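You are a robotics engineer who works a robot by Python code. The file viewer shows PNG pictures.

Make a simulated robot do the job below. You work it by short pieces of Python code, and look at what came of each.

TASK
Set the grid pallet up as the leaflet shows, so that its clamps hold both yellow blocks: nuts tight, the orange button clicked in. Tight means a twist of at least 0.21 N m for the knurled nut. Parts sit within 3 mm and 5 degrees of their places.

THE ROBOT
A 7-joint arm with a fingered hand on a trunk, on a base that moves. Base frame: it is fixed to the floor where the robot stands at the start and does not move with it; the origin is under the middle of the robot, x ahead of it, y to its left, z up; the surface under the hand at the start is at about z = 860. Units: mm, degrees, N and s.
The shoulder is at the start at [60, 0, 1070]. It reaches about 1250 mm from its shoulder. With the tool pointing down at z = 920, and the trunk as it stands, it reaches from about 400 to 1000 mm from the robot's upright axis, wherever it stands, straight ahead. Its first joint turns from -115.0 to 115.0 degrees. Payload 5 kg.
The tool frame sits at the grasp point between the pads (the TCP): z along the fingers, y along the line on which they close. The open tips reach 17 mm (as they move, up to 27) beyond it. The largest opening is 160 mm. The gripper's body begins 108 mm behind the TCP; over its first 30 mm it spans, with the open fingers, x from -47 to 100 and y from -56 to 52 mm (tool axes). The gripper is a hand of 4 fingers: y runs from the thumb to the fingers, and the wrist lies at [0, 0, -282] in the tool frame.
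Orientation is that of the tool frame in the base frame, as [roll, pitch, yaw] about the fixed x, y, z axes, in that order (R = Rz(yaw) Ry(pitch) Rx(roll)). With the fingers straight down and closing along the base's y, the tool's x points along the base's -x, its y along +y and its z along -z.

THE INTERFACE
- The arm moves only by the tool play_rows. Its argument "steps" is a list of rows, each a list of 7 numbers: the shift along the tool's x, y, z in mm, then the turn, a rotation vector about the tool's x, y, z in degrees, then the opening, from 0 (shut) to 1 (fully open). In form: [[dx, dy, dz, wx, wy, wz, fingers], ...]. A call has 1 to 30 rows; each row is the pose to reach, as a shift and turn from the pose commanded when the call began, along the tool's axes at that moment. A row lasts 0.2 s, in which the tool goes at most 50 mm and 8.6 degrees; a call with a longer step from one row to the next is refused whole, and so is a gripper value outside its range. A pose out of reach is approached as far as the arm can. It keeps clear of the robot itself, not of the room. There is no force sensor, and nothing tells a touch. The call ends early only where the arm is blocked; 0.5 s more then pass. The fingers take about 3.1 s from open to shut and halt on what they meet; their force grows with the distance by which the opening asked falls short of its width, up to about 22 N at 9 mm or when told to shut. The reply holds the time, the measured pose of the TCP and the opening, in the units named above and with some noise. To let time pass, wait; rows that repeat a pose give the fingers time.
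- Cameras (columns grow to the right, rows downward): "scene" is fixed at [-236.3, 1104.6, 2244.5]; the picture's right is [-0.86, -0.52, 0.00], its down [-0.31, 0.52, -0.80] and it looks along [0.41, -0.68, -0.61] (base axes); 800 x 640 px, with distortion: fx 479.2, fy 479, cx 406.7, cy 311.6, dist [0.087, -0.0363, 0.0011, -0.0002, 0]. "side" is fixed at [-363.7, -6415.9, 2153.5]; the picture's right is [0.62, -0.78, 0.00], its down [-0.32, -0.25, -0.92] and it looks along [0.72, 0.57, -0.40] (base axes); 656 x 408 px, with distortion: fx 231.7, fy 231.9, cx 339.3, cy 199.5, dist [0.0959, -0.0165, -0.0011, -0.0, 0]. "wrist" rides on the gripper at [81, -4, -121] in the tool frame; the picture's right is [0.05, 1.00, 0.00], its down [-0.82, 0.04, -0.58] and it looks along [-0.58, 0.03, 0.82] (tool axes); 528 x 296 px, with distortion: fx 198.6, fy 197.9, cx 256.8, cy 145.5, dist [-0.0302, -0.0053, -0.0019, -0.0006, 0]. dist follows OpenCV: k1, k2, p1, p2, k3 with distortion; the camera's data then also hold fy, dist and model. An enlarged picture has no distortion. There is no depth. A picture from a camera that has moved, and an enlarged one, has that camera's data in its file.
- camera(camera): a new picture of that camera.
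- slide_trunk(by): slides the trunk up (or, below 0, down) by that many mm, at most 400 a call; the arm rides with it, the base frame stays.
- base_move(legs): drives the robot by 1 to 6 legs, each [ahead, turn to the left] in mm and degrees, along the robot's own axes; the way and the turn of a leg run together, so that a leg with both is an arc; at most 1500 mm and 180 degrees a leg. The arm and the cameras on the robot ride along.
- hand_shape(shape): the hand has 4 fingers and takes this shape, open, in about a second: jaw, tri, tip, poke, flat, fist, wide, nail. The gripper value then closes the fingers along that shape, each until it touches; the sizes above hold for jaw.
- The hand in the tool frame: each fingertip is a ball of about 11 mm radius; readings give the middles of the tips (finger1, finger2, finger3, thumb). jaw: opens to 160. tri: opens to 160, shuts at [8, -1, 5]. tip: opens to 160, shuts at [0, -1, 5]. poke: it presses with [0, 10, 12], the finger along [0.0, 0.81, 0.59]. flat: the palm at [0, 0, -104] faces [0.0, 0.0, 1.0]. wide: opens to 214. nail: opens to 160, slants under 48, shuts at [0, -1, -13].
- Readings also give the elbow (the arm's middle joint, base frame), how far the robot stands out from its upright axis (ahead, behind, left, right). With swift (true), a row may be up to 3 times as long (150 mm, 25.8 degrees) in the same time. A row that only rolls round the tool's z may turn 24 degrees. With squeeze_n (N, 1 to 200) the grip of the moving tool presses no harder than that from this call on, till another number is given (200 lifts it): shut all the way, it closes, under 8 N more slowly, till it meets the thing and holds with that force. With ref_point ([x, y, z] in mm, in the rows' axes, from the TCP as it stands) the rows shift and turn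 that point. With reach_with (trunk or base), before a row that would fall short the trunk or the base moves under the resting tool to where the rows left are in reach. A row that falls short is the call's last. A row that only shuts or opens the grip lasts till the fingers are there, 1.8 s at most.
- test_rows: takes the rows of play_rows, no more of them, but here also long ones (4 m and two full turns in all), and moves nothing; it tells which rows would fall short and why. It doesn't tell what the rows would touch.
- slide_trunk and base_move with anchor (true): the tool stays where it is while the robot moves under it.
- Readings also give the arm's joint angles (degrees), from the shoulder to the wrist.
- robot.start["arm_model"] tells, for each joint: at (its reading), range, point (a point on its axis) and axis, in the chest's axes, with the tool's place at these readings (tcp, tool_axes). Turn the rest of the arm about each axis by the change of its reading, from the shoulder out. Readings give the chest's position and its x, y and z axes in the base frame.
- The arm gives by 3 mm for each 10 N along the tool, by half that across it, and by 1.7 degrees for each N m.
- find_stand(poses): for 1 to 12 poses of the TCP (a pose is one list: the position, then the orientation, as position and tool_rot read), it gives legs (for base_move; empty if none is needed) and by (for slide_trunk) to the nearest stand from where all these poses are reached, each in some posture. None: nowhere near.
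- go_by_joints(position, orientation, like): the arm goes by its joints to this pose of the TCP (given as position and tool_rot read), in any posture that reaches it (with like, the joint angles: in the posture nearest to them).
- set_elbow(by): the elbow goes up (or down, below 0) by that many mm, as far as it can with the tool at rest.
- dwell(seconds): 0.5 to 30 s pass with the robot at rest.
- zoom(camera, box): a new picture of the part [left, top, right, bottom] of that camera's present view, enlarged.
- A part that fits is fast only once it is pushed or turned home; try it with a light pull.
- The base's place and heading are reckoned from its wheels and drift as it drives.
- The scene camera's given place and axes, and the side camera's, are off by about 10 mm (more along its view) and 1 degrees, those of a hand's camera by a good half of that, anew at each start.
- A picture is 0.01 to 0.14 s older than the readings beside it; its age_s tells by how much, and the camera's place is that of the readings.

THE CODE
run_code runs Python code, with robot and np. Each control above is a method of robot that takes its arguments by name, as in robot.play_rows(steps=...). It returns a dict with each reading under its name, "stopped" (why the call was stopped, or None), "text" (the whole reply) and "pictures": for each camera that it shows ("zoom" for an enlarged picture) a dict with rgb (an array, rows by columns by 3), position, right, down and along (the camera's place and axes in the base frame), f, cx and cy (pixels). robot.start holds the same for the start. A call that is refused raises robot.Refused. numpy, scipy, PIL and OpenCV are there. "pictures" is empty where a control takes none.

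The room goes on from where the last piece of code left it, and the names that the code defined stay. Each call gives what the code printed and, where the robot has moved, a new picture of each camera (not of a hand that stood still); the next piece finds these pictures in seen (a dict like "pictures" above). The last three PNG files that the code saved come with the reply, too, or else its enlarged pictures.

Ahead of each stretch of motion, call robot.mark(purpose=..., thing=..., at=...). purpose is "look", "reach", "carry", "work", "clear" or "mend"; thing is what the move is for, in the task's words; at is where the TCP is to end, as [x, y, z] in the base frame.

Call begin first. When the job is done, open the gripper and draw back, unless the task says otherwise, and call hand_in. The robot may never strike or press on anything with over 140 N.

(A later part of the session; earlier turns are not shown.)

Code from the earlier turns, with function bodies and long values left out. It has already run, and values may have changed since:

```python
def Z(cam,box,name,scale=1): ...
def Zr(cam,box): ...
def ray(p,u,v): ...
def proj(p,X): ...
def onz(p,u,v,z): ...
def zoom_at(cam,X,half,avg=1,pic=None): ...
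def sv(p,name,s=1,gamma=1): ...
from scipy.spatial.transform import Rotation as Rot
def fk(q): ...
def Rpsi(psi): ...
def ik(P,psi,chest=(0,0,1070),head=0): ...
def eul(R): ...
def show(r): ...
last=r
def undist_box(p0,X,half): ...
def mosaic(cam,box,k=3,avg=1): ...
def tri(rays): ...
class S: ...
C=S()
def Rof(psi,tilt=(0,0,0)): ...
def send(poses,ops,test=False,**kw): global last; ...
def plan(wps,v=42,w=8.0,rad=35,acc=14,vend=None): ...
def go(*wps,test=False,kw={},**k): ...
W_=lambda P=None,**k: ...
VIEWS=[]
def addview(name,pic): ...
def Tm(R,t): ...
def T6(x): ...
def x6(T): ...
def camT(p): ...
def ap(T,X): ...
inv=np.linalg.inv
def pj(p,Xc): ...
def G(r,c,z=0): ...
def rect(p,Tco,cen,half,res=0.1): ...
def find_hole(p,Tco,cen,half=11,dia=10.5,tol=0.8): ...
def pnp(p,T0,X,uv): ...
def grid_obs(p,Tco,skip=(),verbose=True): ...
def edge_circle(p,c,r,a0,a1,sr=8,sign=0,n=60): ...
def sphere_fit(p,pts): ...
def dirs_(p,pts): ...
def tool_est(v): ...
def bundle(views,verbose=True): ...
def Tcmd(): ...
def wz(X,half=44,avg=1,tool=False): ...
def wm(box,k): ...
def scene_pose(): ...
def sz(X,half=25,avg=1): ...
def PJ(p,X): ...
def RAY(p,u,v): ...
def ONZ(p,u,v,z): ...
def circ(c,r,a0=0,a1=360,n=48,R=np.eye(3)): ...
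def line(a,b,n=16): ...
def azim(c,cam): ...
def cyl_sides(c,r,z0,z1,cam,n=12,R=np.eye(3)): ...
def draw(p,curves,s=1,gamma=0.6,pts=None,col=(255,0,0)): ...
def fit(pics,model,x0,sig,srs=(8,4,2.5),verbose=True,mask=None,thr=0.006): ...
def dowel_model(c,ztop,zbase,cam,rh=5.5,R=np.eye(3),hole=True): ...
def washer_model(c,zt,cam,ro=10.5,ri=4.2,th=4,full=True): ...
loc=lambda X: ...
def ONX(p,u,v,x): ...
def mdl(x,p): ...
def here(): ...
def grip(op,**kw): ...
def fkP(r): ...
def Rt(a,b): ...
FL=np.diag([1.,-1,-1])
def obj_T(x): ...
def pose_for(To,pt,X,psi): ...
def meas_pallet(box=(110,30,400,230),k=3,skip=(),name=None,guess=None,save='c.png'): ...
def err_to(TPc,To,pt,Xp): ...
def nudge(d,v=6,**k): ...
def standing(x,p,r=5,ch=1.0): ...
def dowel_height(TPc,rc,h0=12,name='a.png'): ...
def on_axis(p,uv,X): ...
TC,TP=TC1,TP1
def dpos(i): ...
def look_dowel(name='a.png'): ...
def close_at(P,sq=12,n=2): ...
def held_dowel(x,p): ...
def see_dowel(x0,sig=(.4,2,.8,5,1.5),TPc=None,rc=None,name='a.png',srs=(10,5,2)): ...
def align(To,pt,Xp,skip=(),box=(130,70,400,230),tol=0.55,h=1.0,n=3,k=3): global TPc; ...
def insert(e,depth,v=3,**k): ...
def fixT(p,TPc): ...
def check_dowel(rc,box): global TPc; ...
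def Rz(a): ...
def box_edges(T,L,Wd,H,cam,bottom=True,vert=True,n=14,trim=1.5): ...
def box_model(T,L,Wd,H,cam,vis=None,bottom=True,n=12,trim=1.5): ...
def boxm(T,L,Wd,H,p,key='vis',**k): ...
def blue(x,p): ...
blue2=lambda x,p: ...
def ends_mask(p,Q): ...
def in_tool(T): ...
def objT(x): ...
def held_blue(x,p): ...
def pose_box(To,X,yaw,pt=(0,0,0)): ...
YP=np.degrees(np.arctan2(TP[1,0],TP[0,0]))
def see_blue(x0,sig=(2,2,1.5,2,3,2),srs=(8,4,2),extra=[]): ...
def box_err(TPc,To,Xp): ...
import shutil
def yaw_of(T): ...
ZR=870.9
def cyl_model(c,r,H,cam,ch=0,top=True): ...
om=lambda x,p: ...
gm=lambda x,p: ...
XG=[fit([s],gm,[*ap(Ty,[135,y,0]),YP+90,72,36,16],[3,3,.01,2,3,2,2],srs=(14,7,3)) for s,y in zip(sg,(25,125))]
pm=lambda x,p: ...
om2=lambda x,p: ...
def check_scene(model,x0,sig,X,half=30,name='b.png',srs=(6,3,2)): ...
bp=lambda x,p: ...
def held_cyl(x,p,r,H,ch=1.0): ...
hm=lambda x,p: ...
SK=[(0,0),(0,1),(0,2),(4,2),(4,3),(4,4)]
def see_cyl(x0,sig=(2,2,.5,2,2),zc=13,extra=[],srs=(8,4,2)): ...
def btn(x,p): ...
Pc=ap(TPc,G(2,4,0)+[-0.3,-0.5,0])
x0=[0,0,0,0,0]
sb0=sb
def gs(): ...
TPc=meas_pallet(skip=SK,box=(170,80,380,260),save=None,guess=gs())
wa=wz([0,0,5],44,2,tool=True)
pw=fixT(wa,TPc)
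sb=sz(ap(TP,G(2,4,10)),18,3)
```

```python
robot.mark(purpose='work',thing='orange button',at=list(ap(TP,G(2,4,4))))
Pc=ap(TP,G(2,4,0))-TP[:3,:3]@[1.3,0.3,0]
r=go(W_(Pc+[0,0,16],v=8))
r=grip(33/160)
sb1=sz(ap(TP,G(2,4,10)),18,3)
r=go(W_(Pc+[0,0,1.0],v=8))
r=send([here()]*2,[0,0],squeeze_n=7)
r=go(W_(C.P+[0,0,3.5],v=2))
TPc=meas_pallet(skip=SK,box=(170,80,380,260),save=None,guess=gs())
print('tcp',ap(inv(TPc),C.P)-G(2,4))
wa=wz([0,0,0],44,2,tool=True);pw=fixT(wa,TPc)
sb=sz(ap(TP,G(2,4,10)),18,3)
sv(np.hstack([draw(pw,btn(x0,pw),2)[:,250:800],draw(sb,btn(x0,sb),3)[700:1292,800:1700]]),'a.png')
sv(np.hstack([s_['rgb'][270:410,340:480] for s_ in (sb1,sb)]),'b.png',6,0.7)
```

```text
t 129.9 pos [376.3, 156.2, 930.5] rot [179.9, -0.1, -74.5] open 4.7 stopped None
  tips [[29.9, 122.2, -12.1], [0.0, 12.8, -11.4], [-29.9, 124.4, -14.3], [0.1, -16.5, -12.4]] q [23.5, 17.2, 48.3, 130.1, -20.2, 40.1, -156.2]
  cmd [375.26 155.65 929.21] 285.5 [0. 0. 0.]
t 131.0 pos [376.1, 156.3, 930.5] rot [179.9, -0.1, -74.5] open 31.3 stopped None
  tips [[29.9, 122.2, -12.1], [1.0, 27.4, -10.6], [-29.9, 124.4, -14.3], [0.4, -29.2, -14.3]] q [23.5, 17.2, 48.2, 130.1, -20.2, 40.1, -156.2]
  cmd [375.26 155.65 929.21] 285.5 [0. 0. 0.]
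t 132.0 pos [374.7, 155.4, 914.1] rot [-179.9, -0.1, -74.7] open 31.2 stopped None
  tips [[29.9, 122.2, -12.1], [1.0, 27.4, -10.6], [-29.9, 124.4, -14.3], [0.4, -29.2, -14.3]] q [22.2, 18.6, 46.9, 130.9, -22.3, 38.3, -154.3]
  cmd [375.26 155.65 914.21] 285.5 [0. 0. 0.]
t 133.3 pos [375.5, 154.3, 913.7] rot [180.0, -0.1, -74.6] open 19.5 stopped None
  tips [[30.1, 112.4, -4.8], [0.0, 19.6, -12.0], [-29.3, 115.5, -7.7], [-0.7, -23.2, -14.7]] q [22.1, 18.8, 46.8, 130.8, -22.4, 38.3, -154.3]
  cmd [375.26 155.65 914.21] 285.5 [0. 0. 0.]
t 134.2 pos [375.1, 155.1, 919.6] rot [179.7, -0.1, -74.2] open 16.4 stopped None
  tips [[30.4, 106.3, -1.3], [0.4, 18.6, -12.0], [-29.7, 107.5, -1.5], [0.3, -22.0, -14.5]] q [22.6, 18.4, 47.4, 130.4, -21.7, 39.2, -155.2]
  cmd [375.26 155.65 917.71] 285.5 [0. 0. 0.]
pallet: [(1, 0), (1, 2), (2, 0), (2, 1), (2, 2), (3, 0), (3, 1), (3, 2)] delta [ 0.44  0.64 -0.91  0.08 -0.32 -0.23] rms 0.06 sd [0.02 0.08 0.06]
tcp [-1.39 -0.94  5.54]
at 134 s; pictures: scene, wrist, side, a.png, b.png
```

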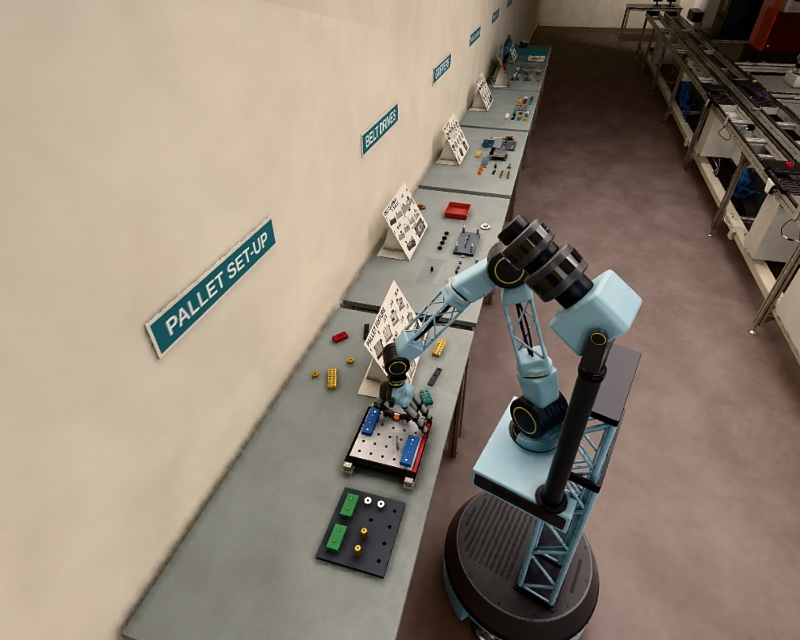

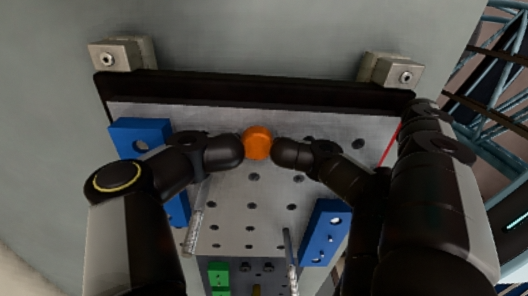

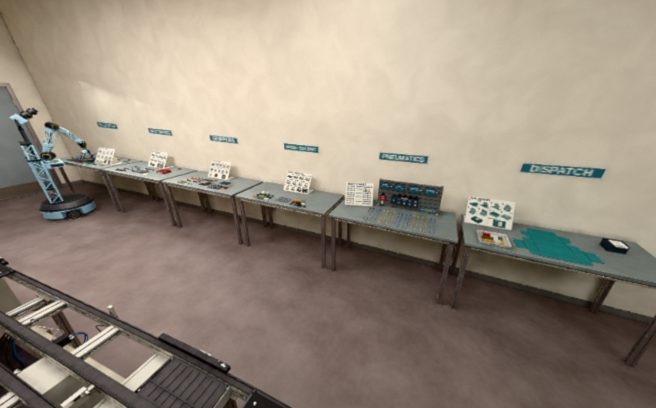

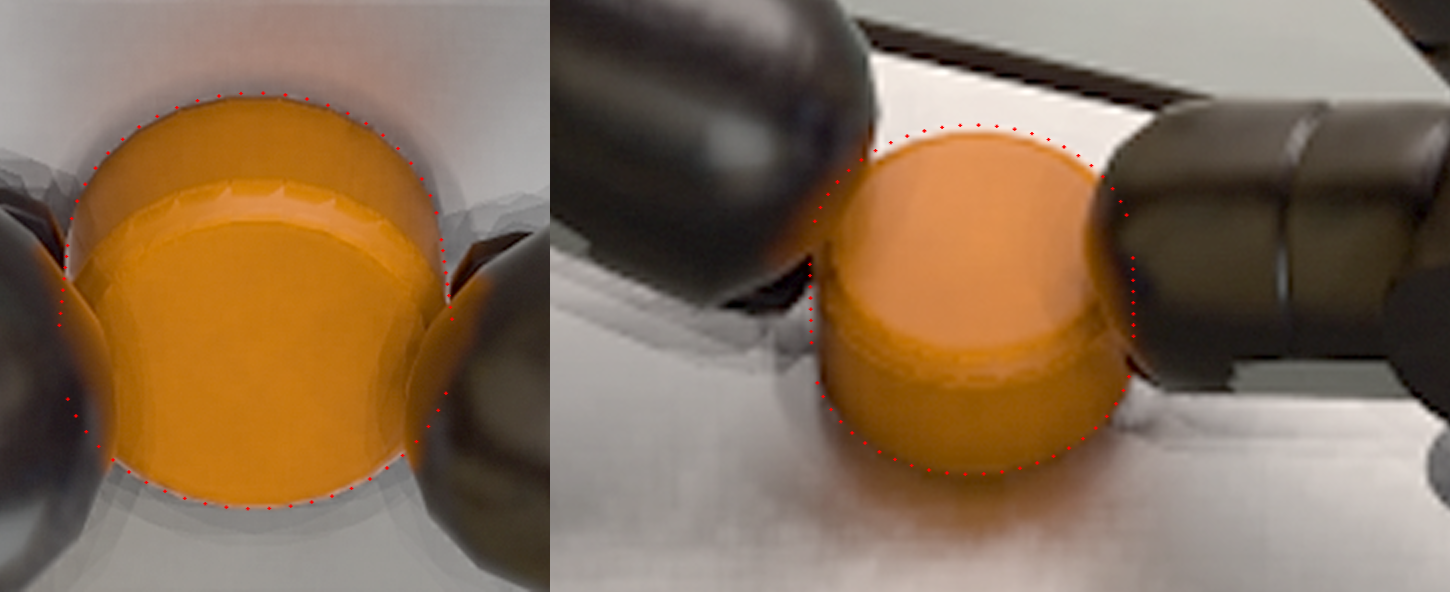

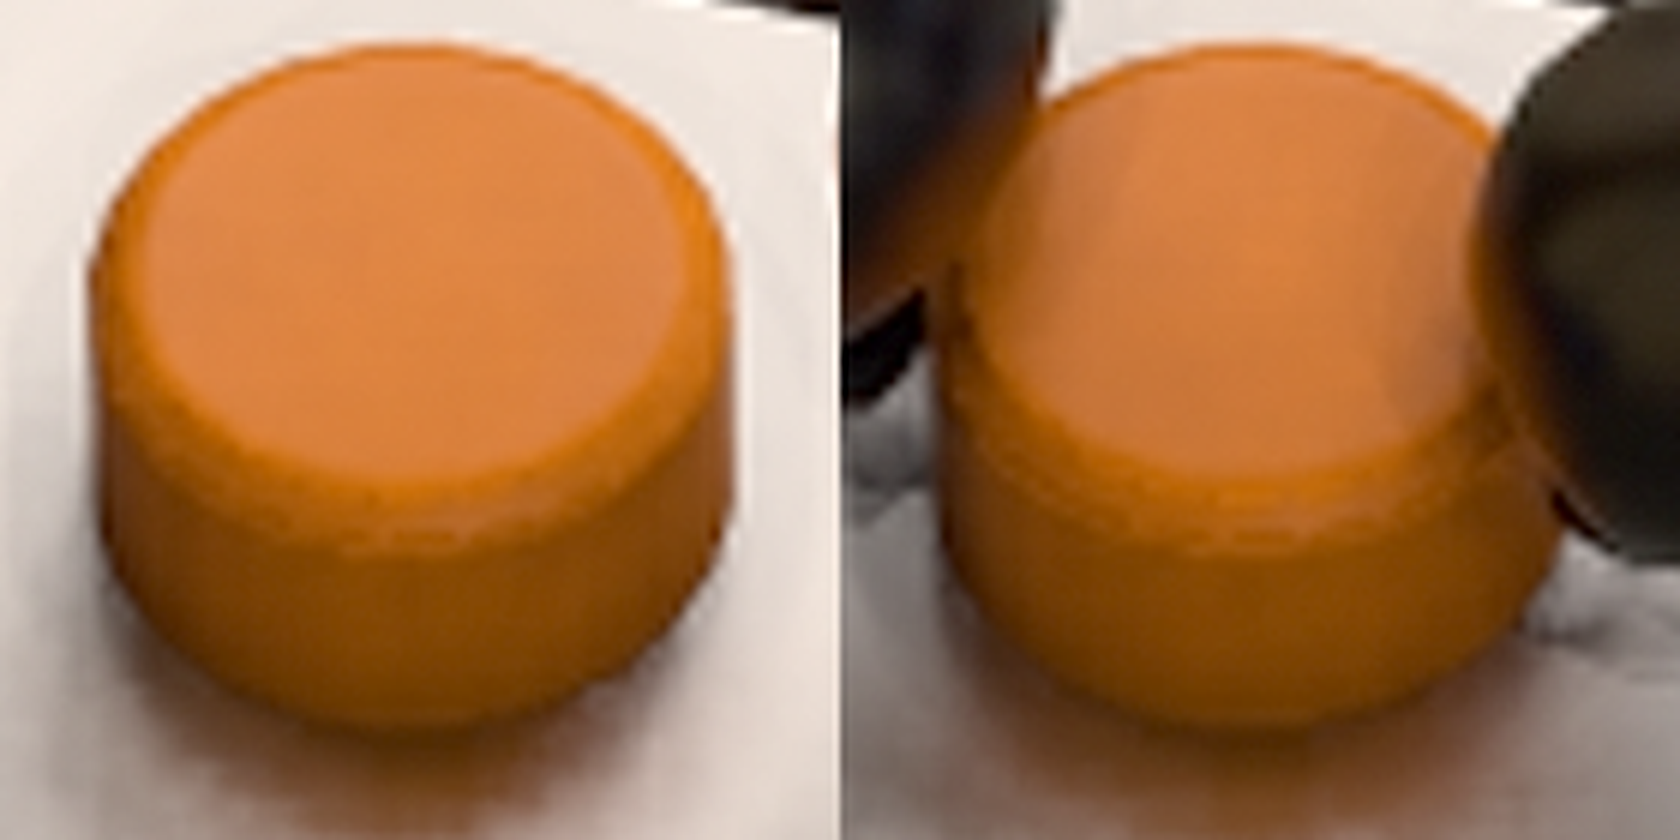

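```python
robot.mark(purpose='clear',thing='orange button',at=list(ap(TP,G(2,4,100))))
r=go(W_(C.P+[0,0,12],op=34/160,v=6,rad=1),W_(ap(TP,[-2,-62,102]),v=30))
robot.mark(purpose='reach',thing='first green plate',at=[XG[0][0],XG[0][1],890])
r=robot.hand_shape(shape='tip');show(r);C.op=1.0
P=np.array([XG[0][0],XG[0][1],ZR+47])-[1.3,0.3,0.5]
r=go(W_(ap(TP,[40,170,102]),op=48/160,rad=50,v=30),W_(P+[0,0,30],rad=20,v=24),W_(P,v=14))
green=lambda x,p:boxm(Tm(Rz(x[3]),x[:3]),69.4,35.8,16,p)
mg=wm([170,40,350,180],4)
xg=fit([mg],green,[P[0],P[1],ZR-0.5,YP+90],[2,2,1,1],srs=(10,5,2))
in_tool(Tm(Rz(xg[3]),xg[:3]));sv(draw(mg,green(xg,mg),1.3),'a.png')
```

```text
t 136.0 pos [370.6, 174.1, 1016.0] rot [180.0, -0.2, -74.6] open 34.7 stopped None
  tips [[29.7, 123.7, -14.8], [0.3, 27.7, -11.8], [-30.1, 124.9, -15.0], [0.1, -29.5, -14.3]] q [29.0, 8.0, 54.3, 125.6, -8.7, 50.1, -164.7]
  cmd [ 369.69  173.09 1015.21] 285.5 [0. 0. 0.]
t 136.9 pos [370.6, 174.1, 1015.6] rot [179.9, -0.1, -74.5] open 158.6 stopped None
  tips [[29.7, 123.7, -14.8], [-0.4, 86.3, 7.6], [-30.1, 124.9, -15.0], [-0.3, -92.0, 4.5]] q [28.9, 8.1, 54.3, 125.6, -8.7, 50.1, -164.7]
t 140.6 pos [335.0, 487.8, 918.0] rot [179.9, -0.1, -74.5] open 49.4 stopped None
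  tips [[29.6, 123.0, -12.8], [0.4, 34.0, 6.2], [-30.0, 120.9, -13.2], [0.3, -37.6, 4.1]] q [-16.9, 35.1, 44.8, 106.9, -31.4, 51.2, -118.4]
  cmd [334.86 487.35 917.4 ] 285.5 [0. 0. 0.]
fit [335.36 487.46 871.14 105.54] sd [0.04 0.08 0.17 0.09] n 96 / 96 med px 0.26
in tool [ 0.03 -0.51 46.26] long axis [-57.3    0.04   0.  ] up [  0.    0.  -57.3]
at 141 s; pictures: scene, wrist, side, a.png
```

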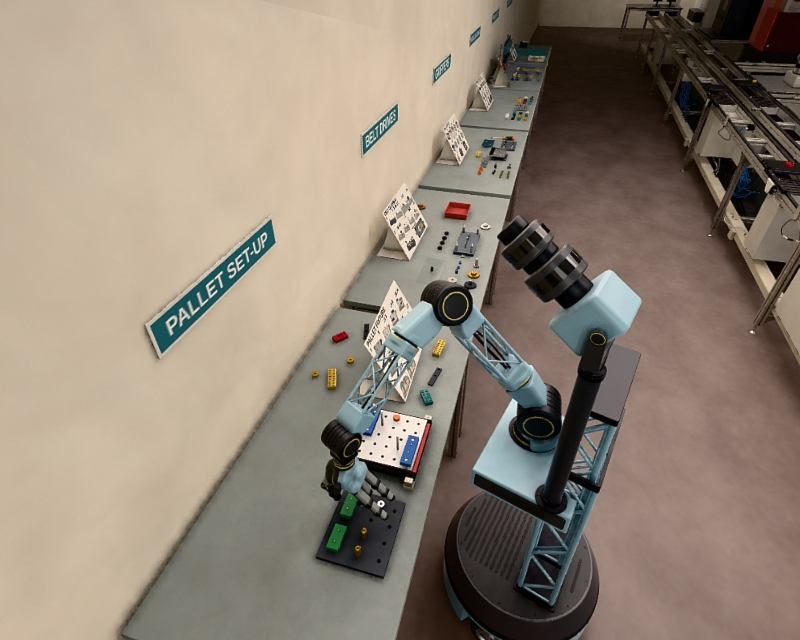

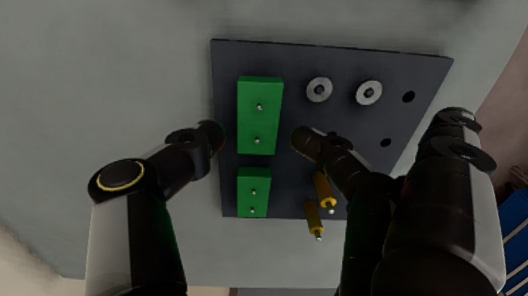

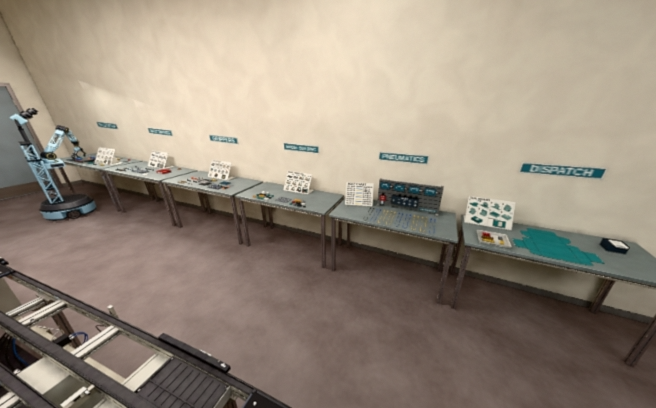

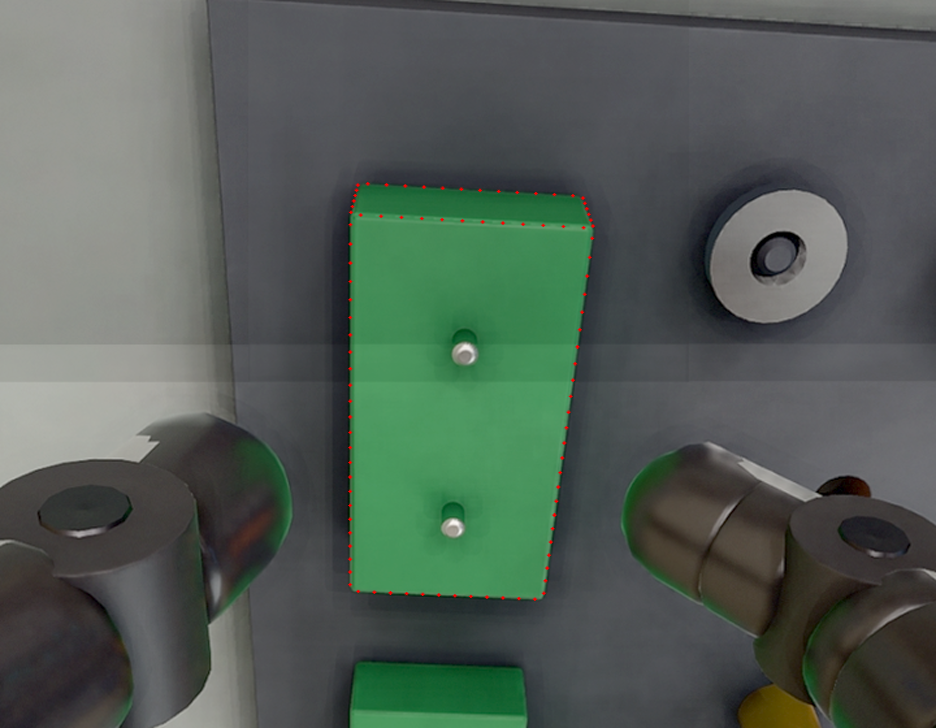

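```python
r=go(W_(np.array([xg[0],xg[1],890.5])+C.R@[0,0.9,0],v=14))
r=send([here()]*3,[0,0,0],squeeze_n=16)
def objS(x):
    """held box, its length along tool x"""
    return Tm(Rot.from_rotvec(np.radians(x[3:6])).as_matrix()@FL,x[:3])
def held_green(x,p):
    T=objS(x);hx,hy,H=34.7,17.9,16;cs=[]
    for s in (1,-1):
        cs+=[line([14,s*hy,H],[hx-2,s*hy,H],10),line([-hx+2,s*hy,H],[-18,s*hy,H],8),line([s*hx,-hy+2,H],[s*hx,hy-2,H],14),line([hx,s*hy,1],[hx,s*hy,H-1],6)]
    cs.append(line([hx,-hy+2,0],[hx,hy-2,0],14))
    return [ap(T,c) for c in cs]
def see_side(model,x0,sig=(2,2,1.5,2,3,2),srs=(8,4,2),extra=[],box=(205,65,315,185)):
    mb=wm(list(box),5);mt=dict(mb,T=TC)
    x=fit([mt],model,x0,sig,srs=srs)
    sv(draw(mb,[ap(Tcmd(),c) for c in model(x,mt)]+extra,1.3),'a.png');return x
xh0=see_side(held_green,[0,-1.4,19.5,0,0,0]);shutil.copy('a.png','b.png')
robot.mark(purpose='carry',thing='first green plate',at=list(ap(TP,G(0,3.5,19))))
r=go(W_(C.P+[0,0,20],v=5))
xh=see_side(held_green,xh0)
s=sz(C.P+[0,0,-15],25,2);sv(s,'c.png',1.2,0.55)
```

```text
t 141.5 pos [335.6, 487.0, 891.2] rot [179.9, -0.1, -74.6] open 49.4 stopped None
  tips [[29.6, 123.0, -12.8], [0.4, 34.0, 6.2], [-30.0, 120.9, -13.2], [0.3, -37.6, 4.1]] q [-18.1, 36.9, 43.2, 107.8, -33.2, 48.8, -116.9]
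  cmd [334.5  487.22 890.5 ] 285.5 [0. 0. 0.]
t 143.6 pos [335.5, 486.8, 891.5] rot [179.9, -0.1, -74.5] open 32.3 stopped None
  tips [[29.8, 104.0, 0.6], [0.0, 23.9, 6.1], [-30.5, 101.0, 1.8], [-0.1, -29.1, 3.6]] q [-18.1, 36.9, 43.3, 107.8, -33.2, 48.8, -116.9]
  cmd [334.5  487.22 890.5 ] 285.5 [0. 0. 0.]
fit [-0.37 -1.74 20.13 -0.24 -1.07 -0.19] sd [0.11 0.09 0.17 0.37 0.15 0.09] n 90 / 90 med px 0.46
t 145.0 pos [334.3, 488.0, 910.1] rot [180.0, -0.1, -74.5] open 32.3 stopped None
  tips [[29.6, 103.0, 1.9], [0.0, 23.9, 6.1], [-29.9, 95.3, 4.8], [-0.1, -29.1, 3.6]] q [-17.2, 35.5, 44.5, 107.4, -31.9, 50.4, -117.9]
  cmd [334.5  487.22 910.5 ] 285.5 [0. 0. 0.]
fit [-0.38 -1.76 20.11 -0.17 -1.12 -0.16] sd [0.1  0.09 0.16 0.36 0.15 0.09] n 90 / 90 med px 0.48
at 145 s; pictures: scene, wrist, side, b.png, a.png, c.png
```

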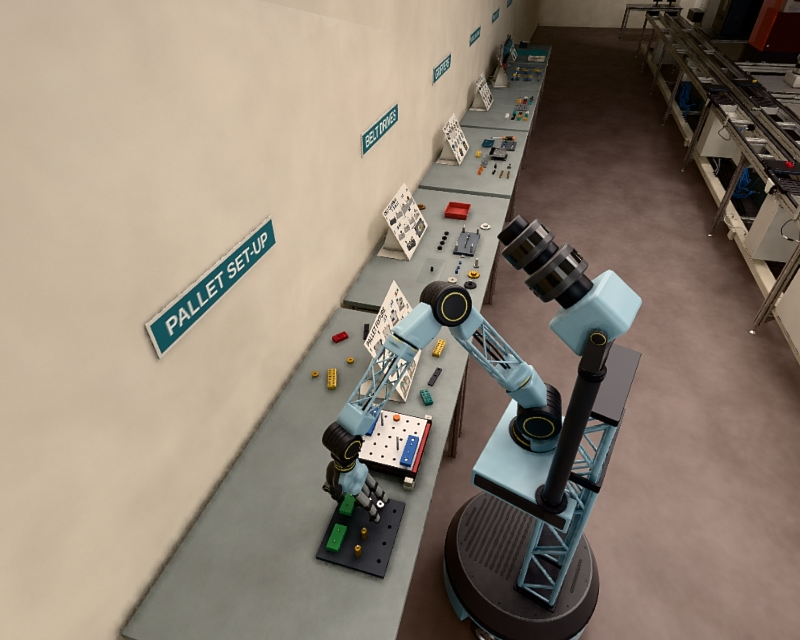

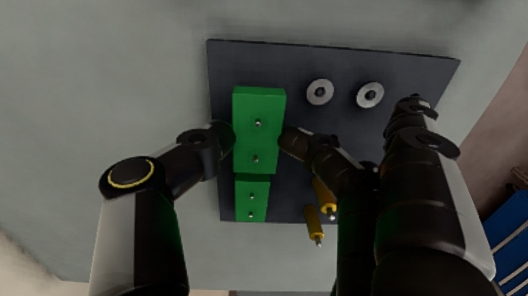

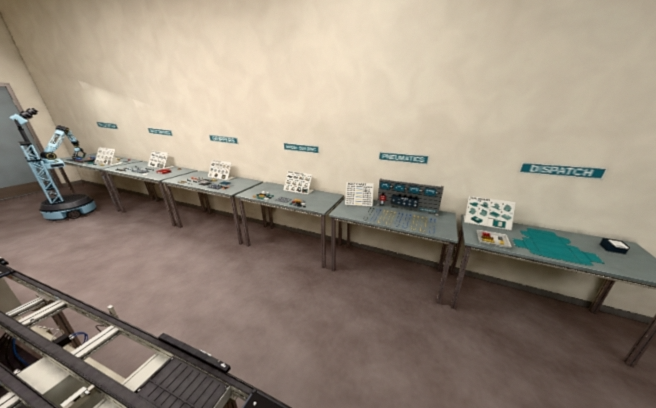

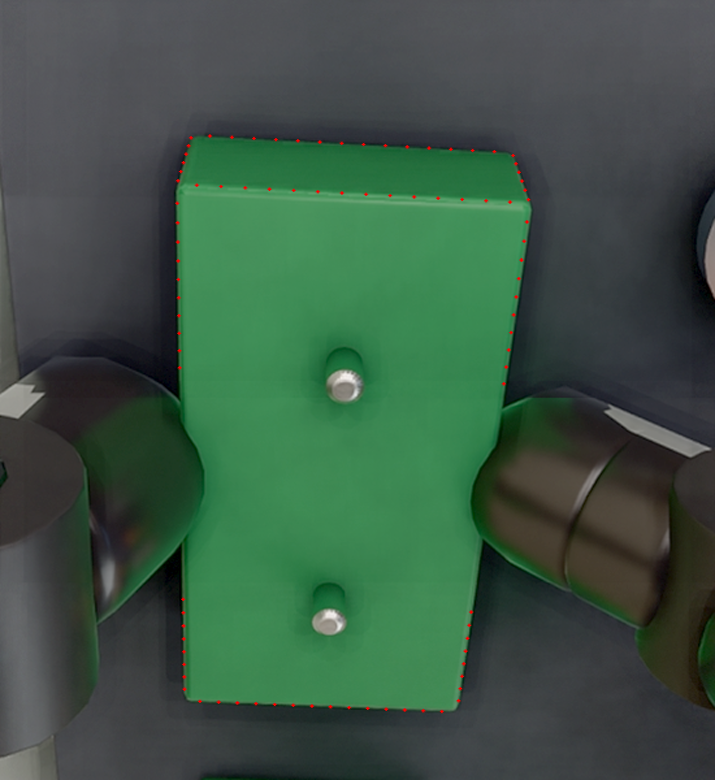

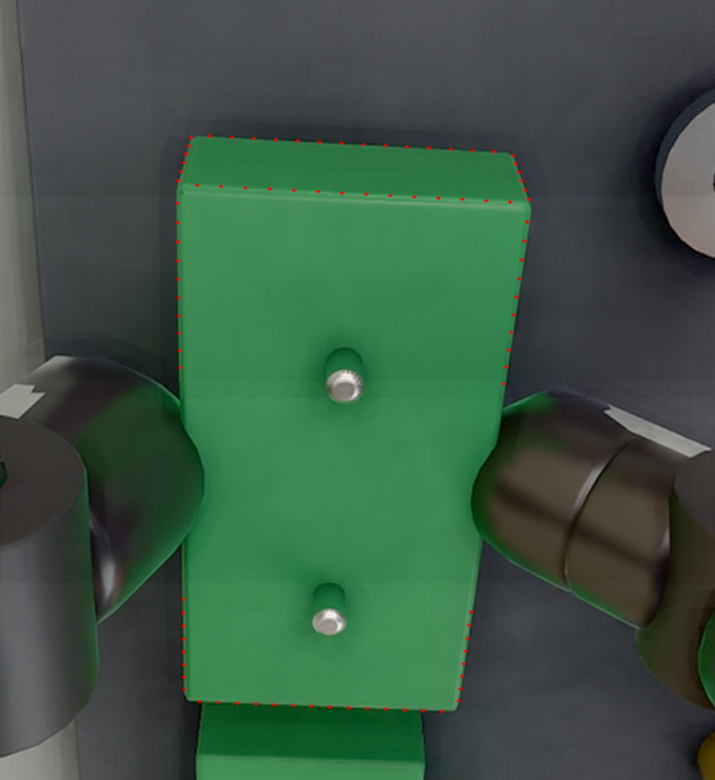

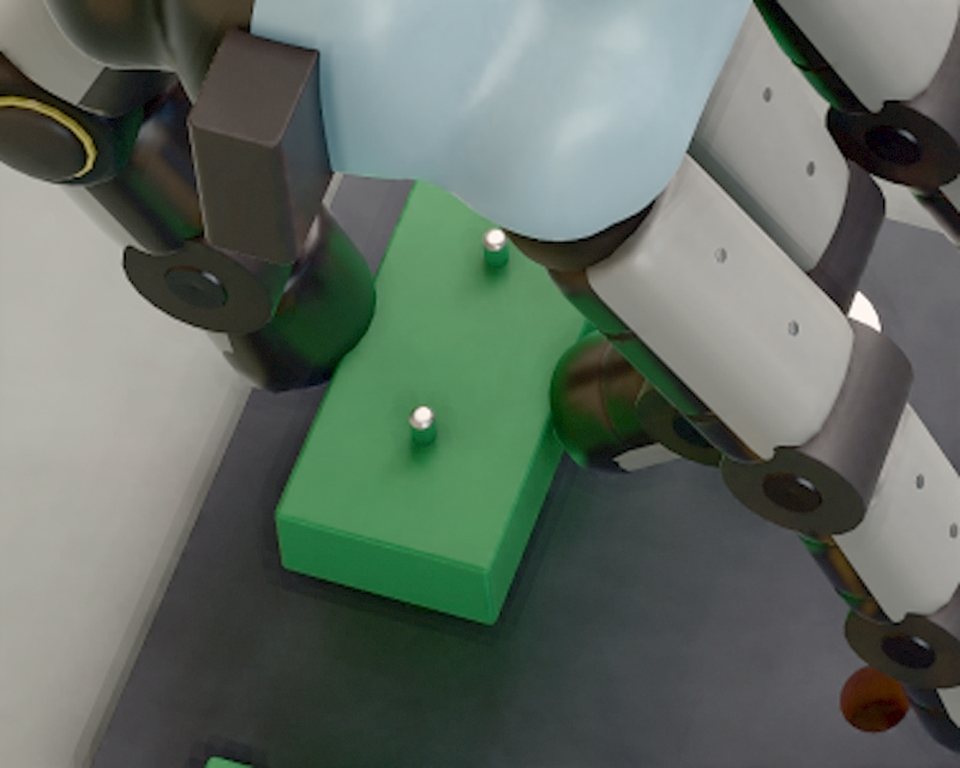

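```python
def held_green(x,p,hx=35,hy=18,H=16,c=0.8):
    T=objS(x);cs=[]
    for s in (1,-1):
        cs+=[line([14,s*hy,H-c],[hx-2,s*hy,H-c],10),line([-hx+2,s*hy,H-c],[-18,s*hy,H-c],8),line([s*hx,-hy+2,H-c],[s*hx,hy-2,H-c],14)]
    cs.append(line([hx,-hy+2,c],[hx,hy-2,c],14))
    return [ap(T,q) for q in cs]
xh=see_side(held_green,[-0.3,-1.75,19.8,0,0,0],srs=(4,2));shutil.copy('a.png','b.png')
def pose_side(To,X,yaw,psi0,pt=(0,0,0)):
    best=None
    for y in (yaw,yaw+180):
        R=Rz(y)@To[:3,:3].T;psi=np.degrees(np.arctan2(R[1,0],R[0,0]));psi+=360*round((psi0-psi)/360)
        if best is None or abs(psi-psi0)<abs(best[0]-psi0): best=(psi,R)
    psi,R=best
    return dict(P=np.array(X)-R@ap(To,pt),psi=psi,tilt=Rot.from_matrix(Rpsi(psi).T@R).as_rotvec(degrees=True))
To=objS(np.r_[xh[:3],0,0,xh[5]])
tg=pose_side(To,ap(TP,G(0,3.5,16))-[0.8,0.6,0.3],YP+90,285);print(tg)
r=go(W_(C.P+[0,0,40],v=22,rad=25),W_(ap(TP,[20,185,112]),rad=45,v=38),W_(tg['P']+[0,0,76],psi=tg['psi'],rad=25,v=38),W_(tg['P']+[0,0,10],rad=2,v=22),dict(tg,v=8),acc=12)
SK=[(0,0),(0,1),(0,2),(4,2),(4,3),(4,4),(2,4)]
TPc=meas_pallet(skip=SK,box=(100,80,280,250))
xh=see_side(held_green,xh,srs=(5,2));box_err(TPc,objS(xh),G(0,3.5))
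```

```text
fit [ 0.02 -1.83 19.03  0.28 -0.14 -0.12] sd [0.1  0.08 0.15 0.34 0.14 0.06] n 78 / 78 med px 0.22
{'P': array([291.42, 153.09, 947.94]), 'psi': np.float64(285.3923739637619), 'tilt': array([0., 0., 0.])}
t 149.8 pos [293.4, 152.9, 947.8] rot [179.9, -0.1, -74.5] open 32.2 stopped None
  tips [[29.6, 103.0, 1.9], [0.0, 23.9, 6.1], [-29.9, 95.3, 4.8], [-0.1, -29.1, 3.6]] q [-13.8, 2.8, 9.6, 139.2, -0.9, 38.1, -171.2]
  cmd [291.42 153.09 947.94] 285.39 [0. 0. 0.]
pallet: [(1, 4), (2, 0)] delta [-1.36  0.66  0.87  0.02 -0.   -0.08] rms 0.0 sd [0.22 0.51 0.75]
fit [-0.15 -1.82 19.32  0.42 -0.35 -0.18] sd [0.11 0.09 0.15 0.37 0.14 0.06] n 78 / 78 med px 0.22
box err [ 0.51 -0.96 14.57] yaw 0.13 up [-0.41 -0.32]
at 150 s; pictures: scene, wrist, side, b.png, c.png, a.png
```

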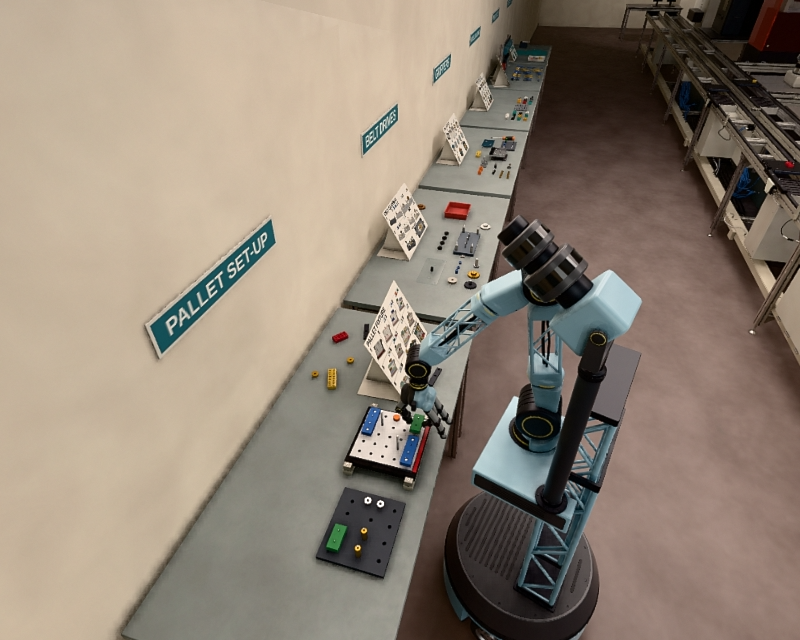

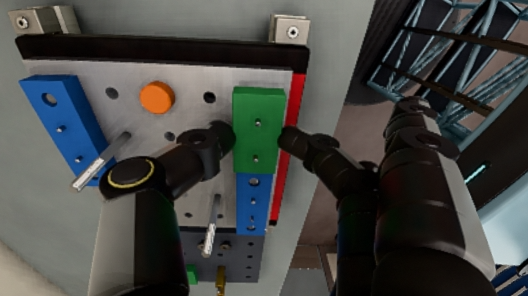

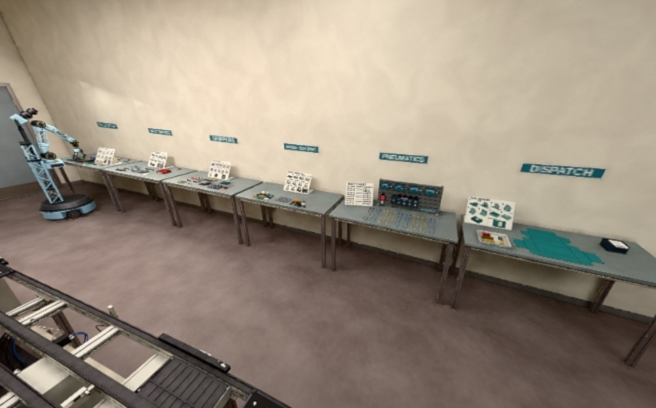

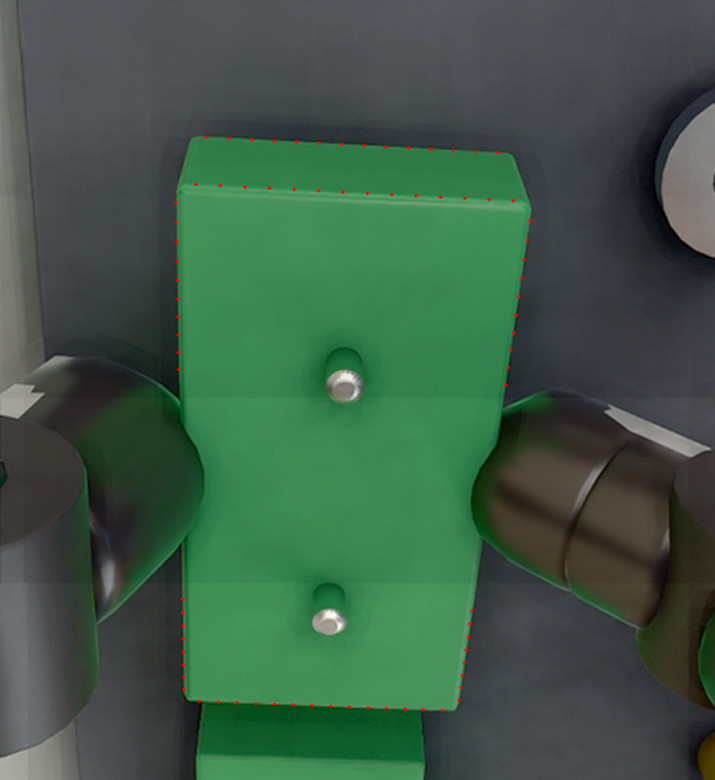

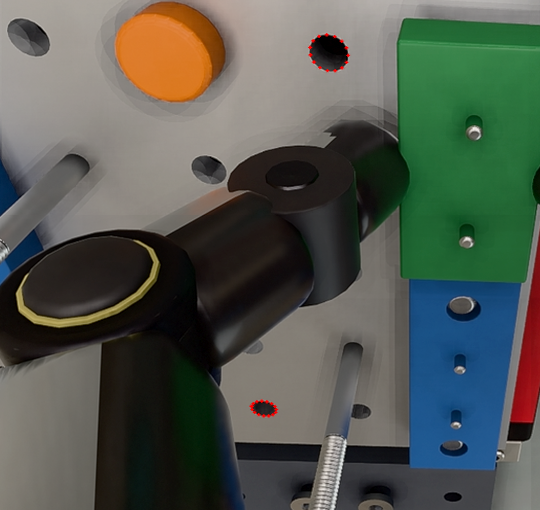

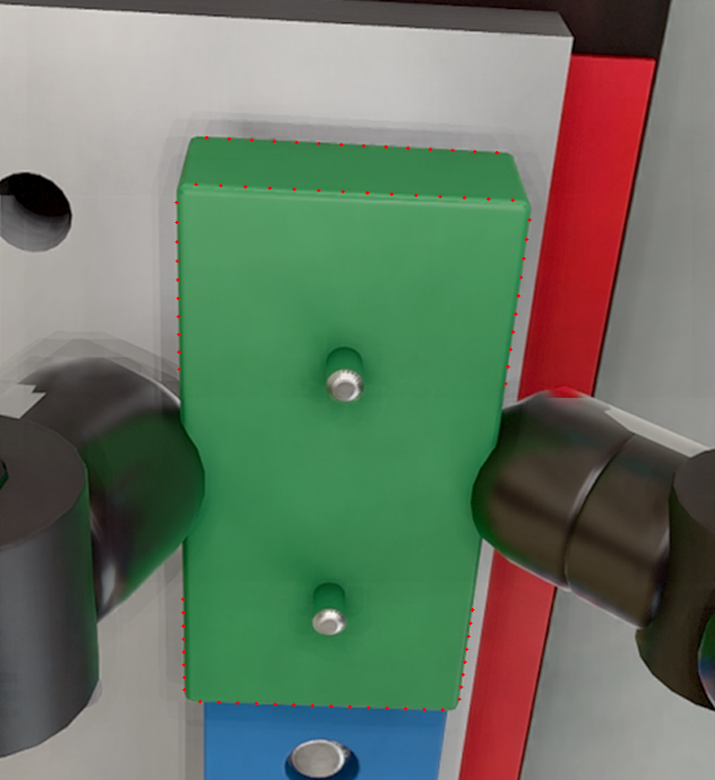

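```python
v5=[v for v in VIEWS if v['name']=='v5'][0];p=v5['pic'];_,_,Tco,_=grid_obs(p,inv(p['T'])@TP,verbose=False);q=dict(p,T=inv(Tco))
fit([q],lambda x,p:[line([-x[0],-30,0],[-x[0],100,0],40),line([-100,x[1],0],[-85,x[1],0],8),line([-10,x[1],0],[95,x[1],0],30)],[105,105],[2,2],srs=(6,3))
def meas2(holes,edges,box,k=3,guess=None,save='c.png',srs=(7,3,1.5),extra=None):
    m=wm(list(box),k);g=gs() if guess is None else guess
    base=[circ(G(*h),5.15,n=28) for h in holes]+[line(a,b,max(8,int(np.linalg.norm(np.subtract(a,b))/2.5))) for a,b in edges]+(extra or [])
    mdl=lambda x,p:[ap(g@T6(x),c) for c in base]
    x=fit([m],mdl,np.zeros(6),[3,3,3,.25,.25,.4],srs=srs)
    if save: sv(draw(m,mdl(x,m),1.5,0.8),save)
    return g@T6(x)
PE=105
FR=dict(holes=[(1,4),(3,4),(2,3),(2,0)],edges=[([-100,-PE,0],[100,-PE,0]),([-PE,-100,0],[-PE,-85,0]),([-10,PE,0],[-55,PE,0])],box=(20,50,310,240))
TPc=meas2(**FR)
box_err(TPc,objS(xh),G(0,3.5))
```

```text
fit [105.01 105.2 ] sd [0.04 0.06] n 75 / 78 med px 0.01
fit [-1.37  0.81  0.75  0.09 -0.06 -0.02] sd [0.06 0.04 0.09 0.05 0.11 0.03] n 215 / 218 med px 0.02
box err [ 0.47 -1.01 14.84] yaw 0.07 up [-0.36 -0.25]
at 150 s; pictures: c.png
```

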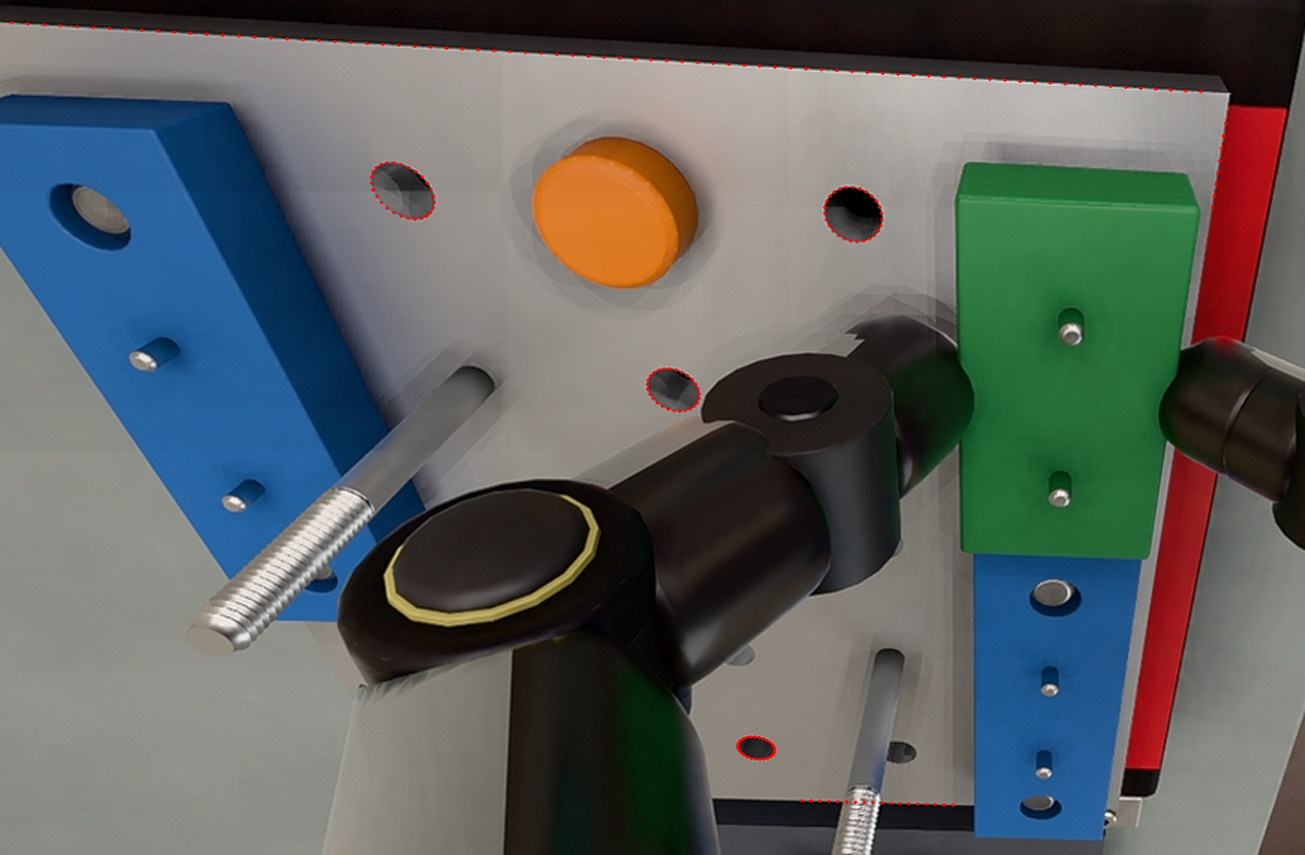

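```python
def align2(To,Xp,feat,h,tol=0.6,n=3,pt=(0,0,0),yaw=True):
    global TPc
    for i in range(n+1):
        A=inv(TPc)@Tcmd()@To;e=ap(A,pt)-Xp;yw=(np.degrees(np.arctan2(A[1,0],A[0,0])))%180-90 if yaw else 0
        print('err',e,'yaw',round(yw,2))
        if (np.hypot(e[0],e[1])<tol and e[2]<h+2 and abs(yw)<0.6) or i==n: return e
        go(W_(C.P+TP[:3,:3]@[-e[0],-e[1],min(0,h-e[2])],psi=C.psi-(yw if abs(yw)>0.3 else 0),v=4))
        TPc=meas2(**feat,save=None)
e=align2(objS(xh),G(0,3.5),FR,12.5,tol=0.7)
if np.hypot(*e[:2])<0.9:
    robot.mark(purpose='work',thing='first green plate',at=list(C.P-[0,0,e[2]]))
    P0=C.P-TP[:3,:3]@[e[0]*0.8,e[1]*0.8,0]
    r=go(W_(P0-[0,0,1.5],v=2,rad=1),W_(P0-[0,0,e[2]+0.3],v=2.5))
    TPc=meas2(**FR)
    xh=see_side(held_green,xh,srs=(8,4,2));box_err(TPc,objS(xh),G(0,3.5))
```

```text
err [ 0.47 -1.01 14.84] yaw 0.07
t 150.3 pos [291.5, 154.1, 945.3] rot [179.9, -0.1, -74.6] open 32.2 stopped None
  tips [[29.6, 103.0, 1.9], [0.0, 23.9, 6.1], [-29.9, 95.3, 4.8], [-0.1, -29.1, 3.6]] q [-13.9, 2.9, 9.7, 139.4, -1.0, 37.8, -170.9]
  cmd [290.71 153.94 945.6 ] 285.39 [0. 0. 0.]
fit [-0.81  0.87  0.4   0.11  0.02  0.  ] sd [0.06 0.04 0.08 0.05 0.11 0.03] n 214 / 218 med px 0.01
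err [-0.6  -0.02 12.77] yaw 0.05
t 151.8 pos [291.8, 154.3, 932.7] rot [180.0, -0.1, -74.5] open 32.2 stopped None
  tips [[29.6, 103.0, 1.9], [0.0, 23.9, 6.1], [-29.9, 95.3, 4.8], [-0.1, -29.1, 3.6]] q [-14.0, 4.3, 9.8, 140.0, -1.4, 35.7, -170.5]
  cmd [291.17 154.08 932.53] 285.39 [0. 0. 0.]
fit [-0.5   0.28 -0.51  0.1   0.04 -0.03] sd [0.06 0.04 0.08 0.04 0.1  0.03] n 206 / 218 med px 0.01
fit [-0.17 -1.82 19.32  0.38 -0.42 -0.17] sd [0.11 0.09 0.16 0.37 0.14 0.07] n 78 / 78 med px 0.22
box err [-0.39  0.52  0.55] yaw 0.08 up [-0.43 -0.32]
at 152 s; pictures: scene, wrist, side, c.png, a.png
```

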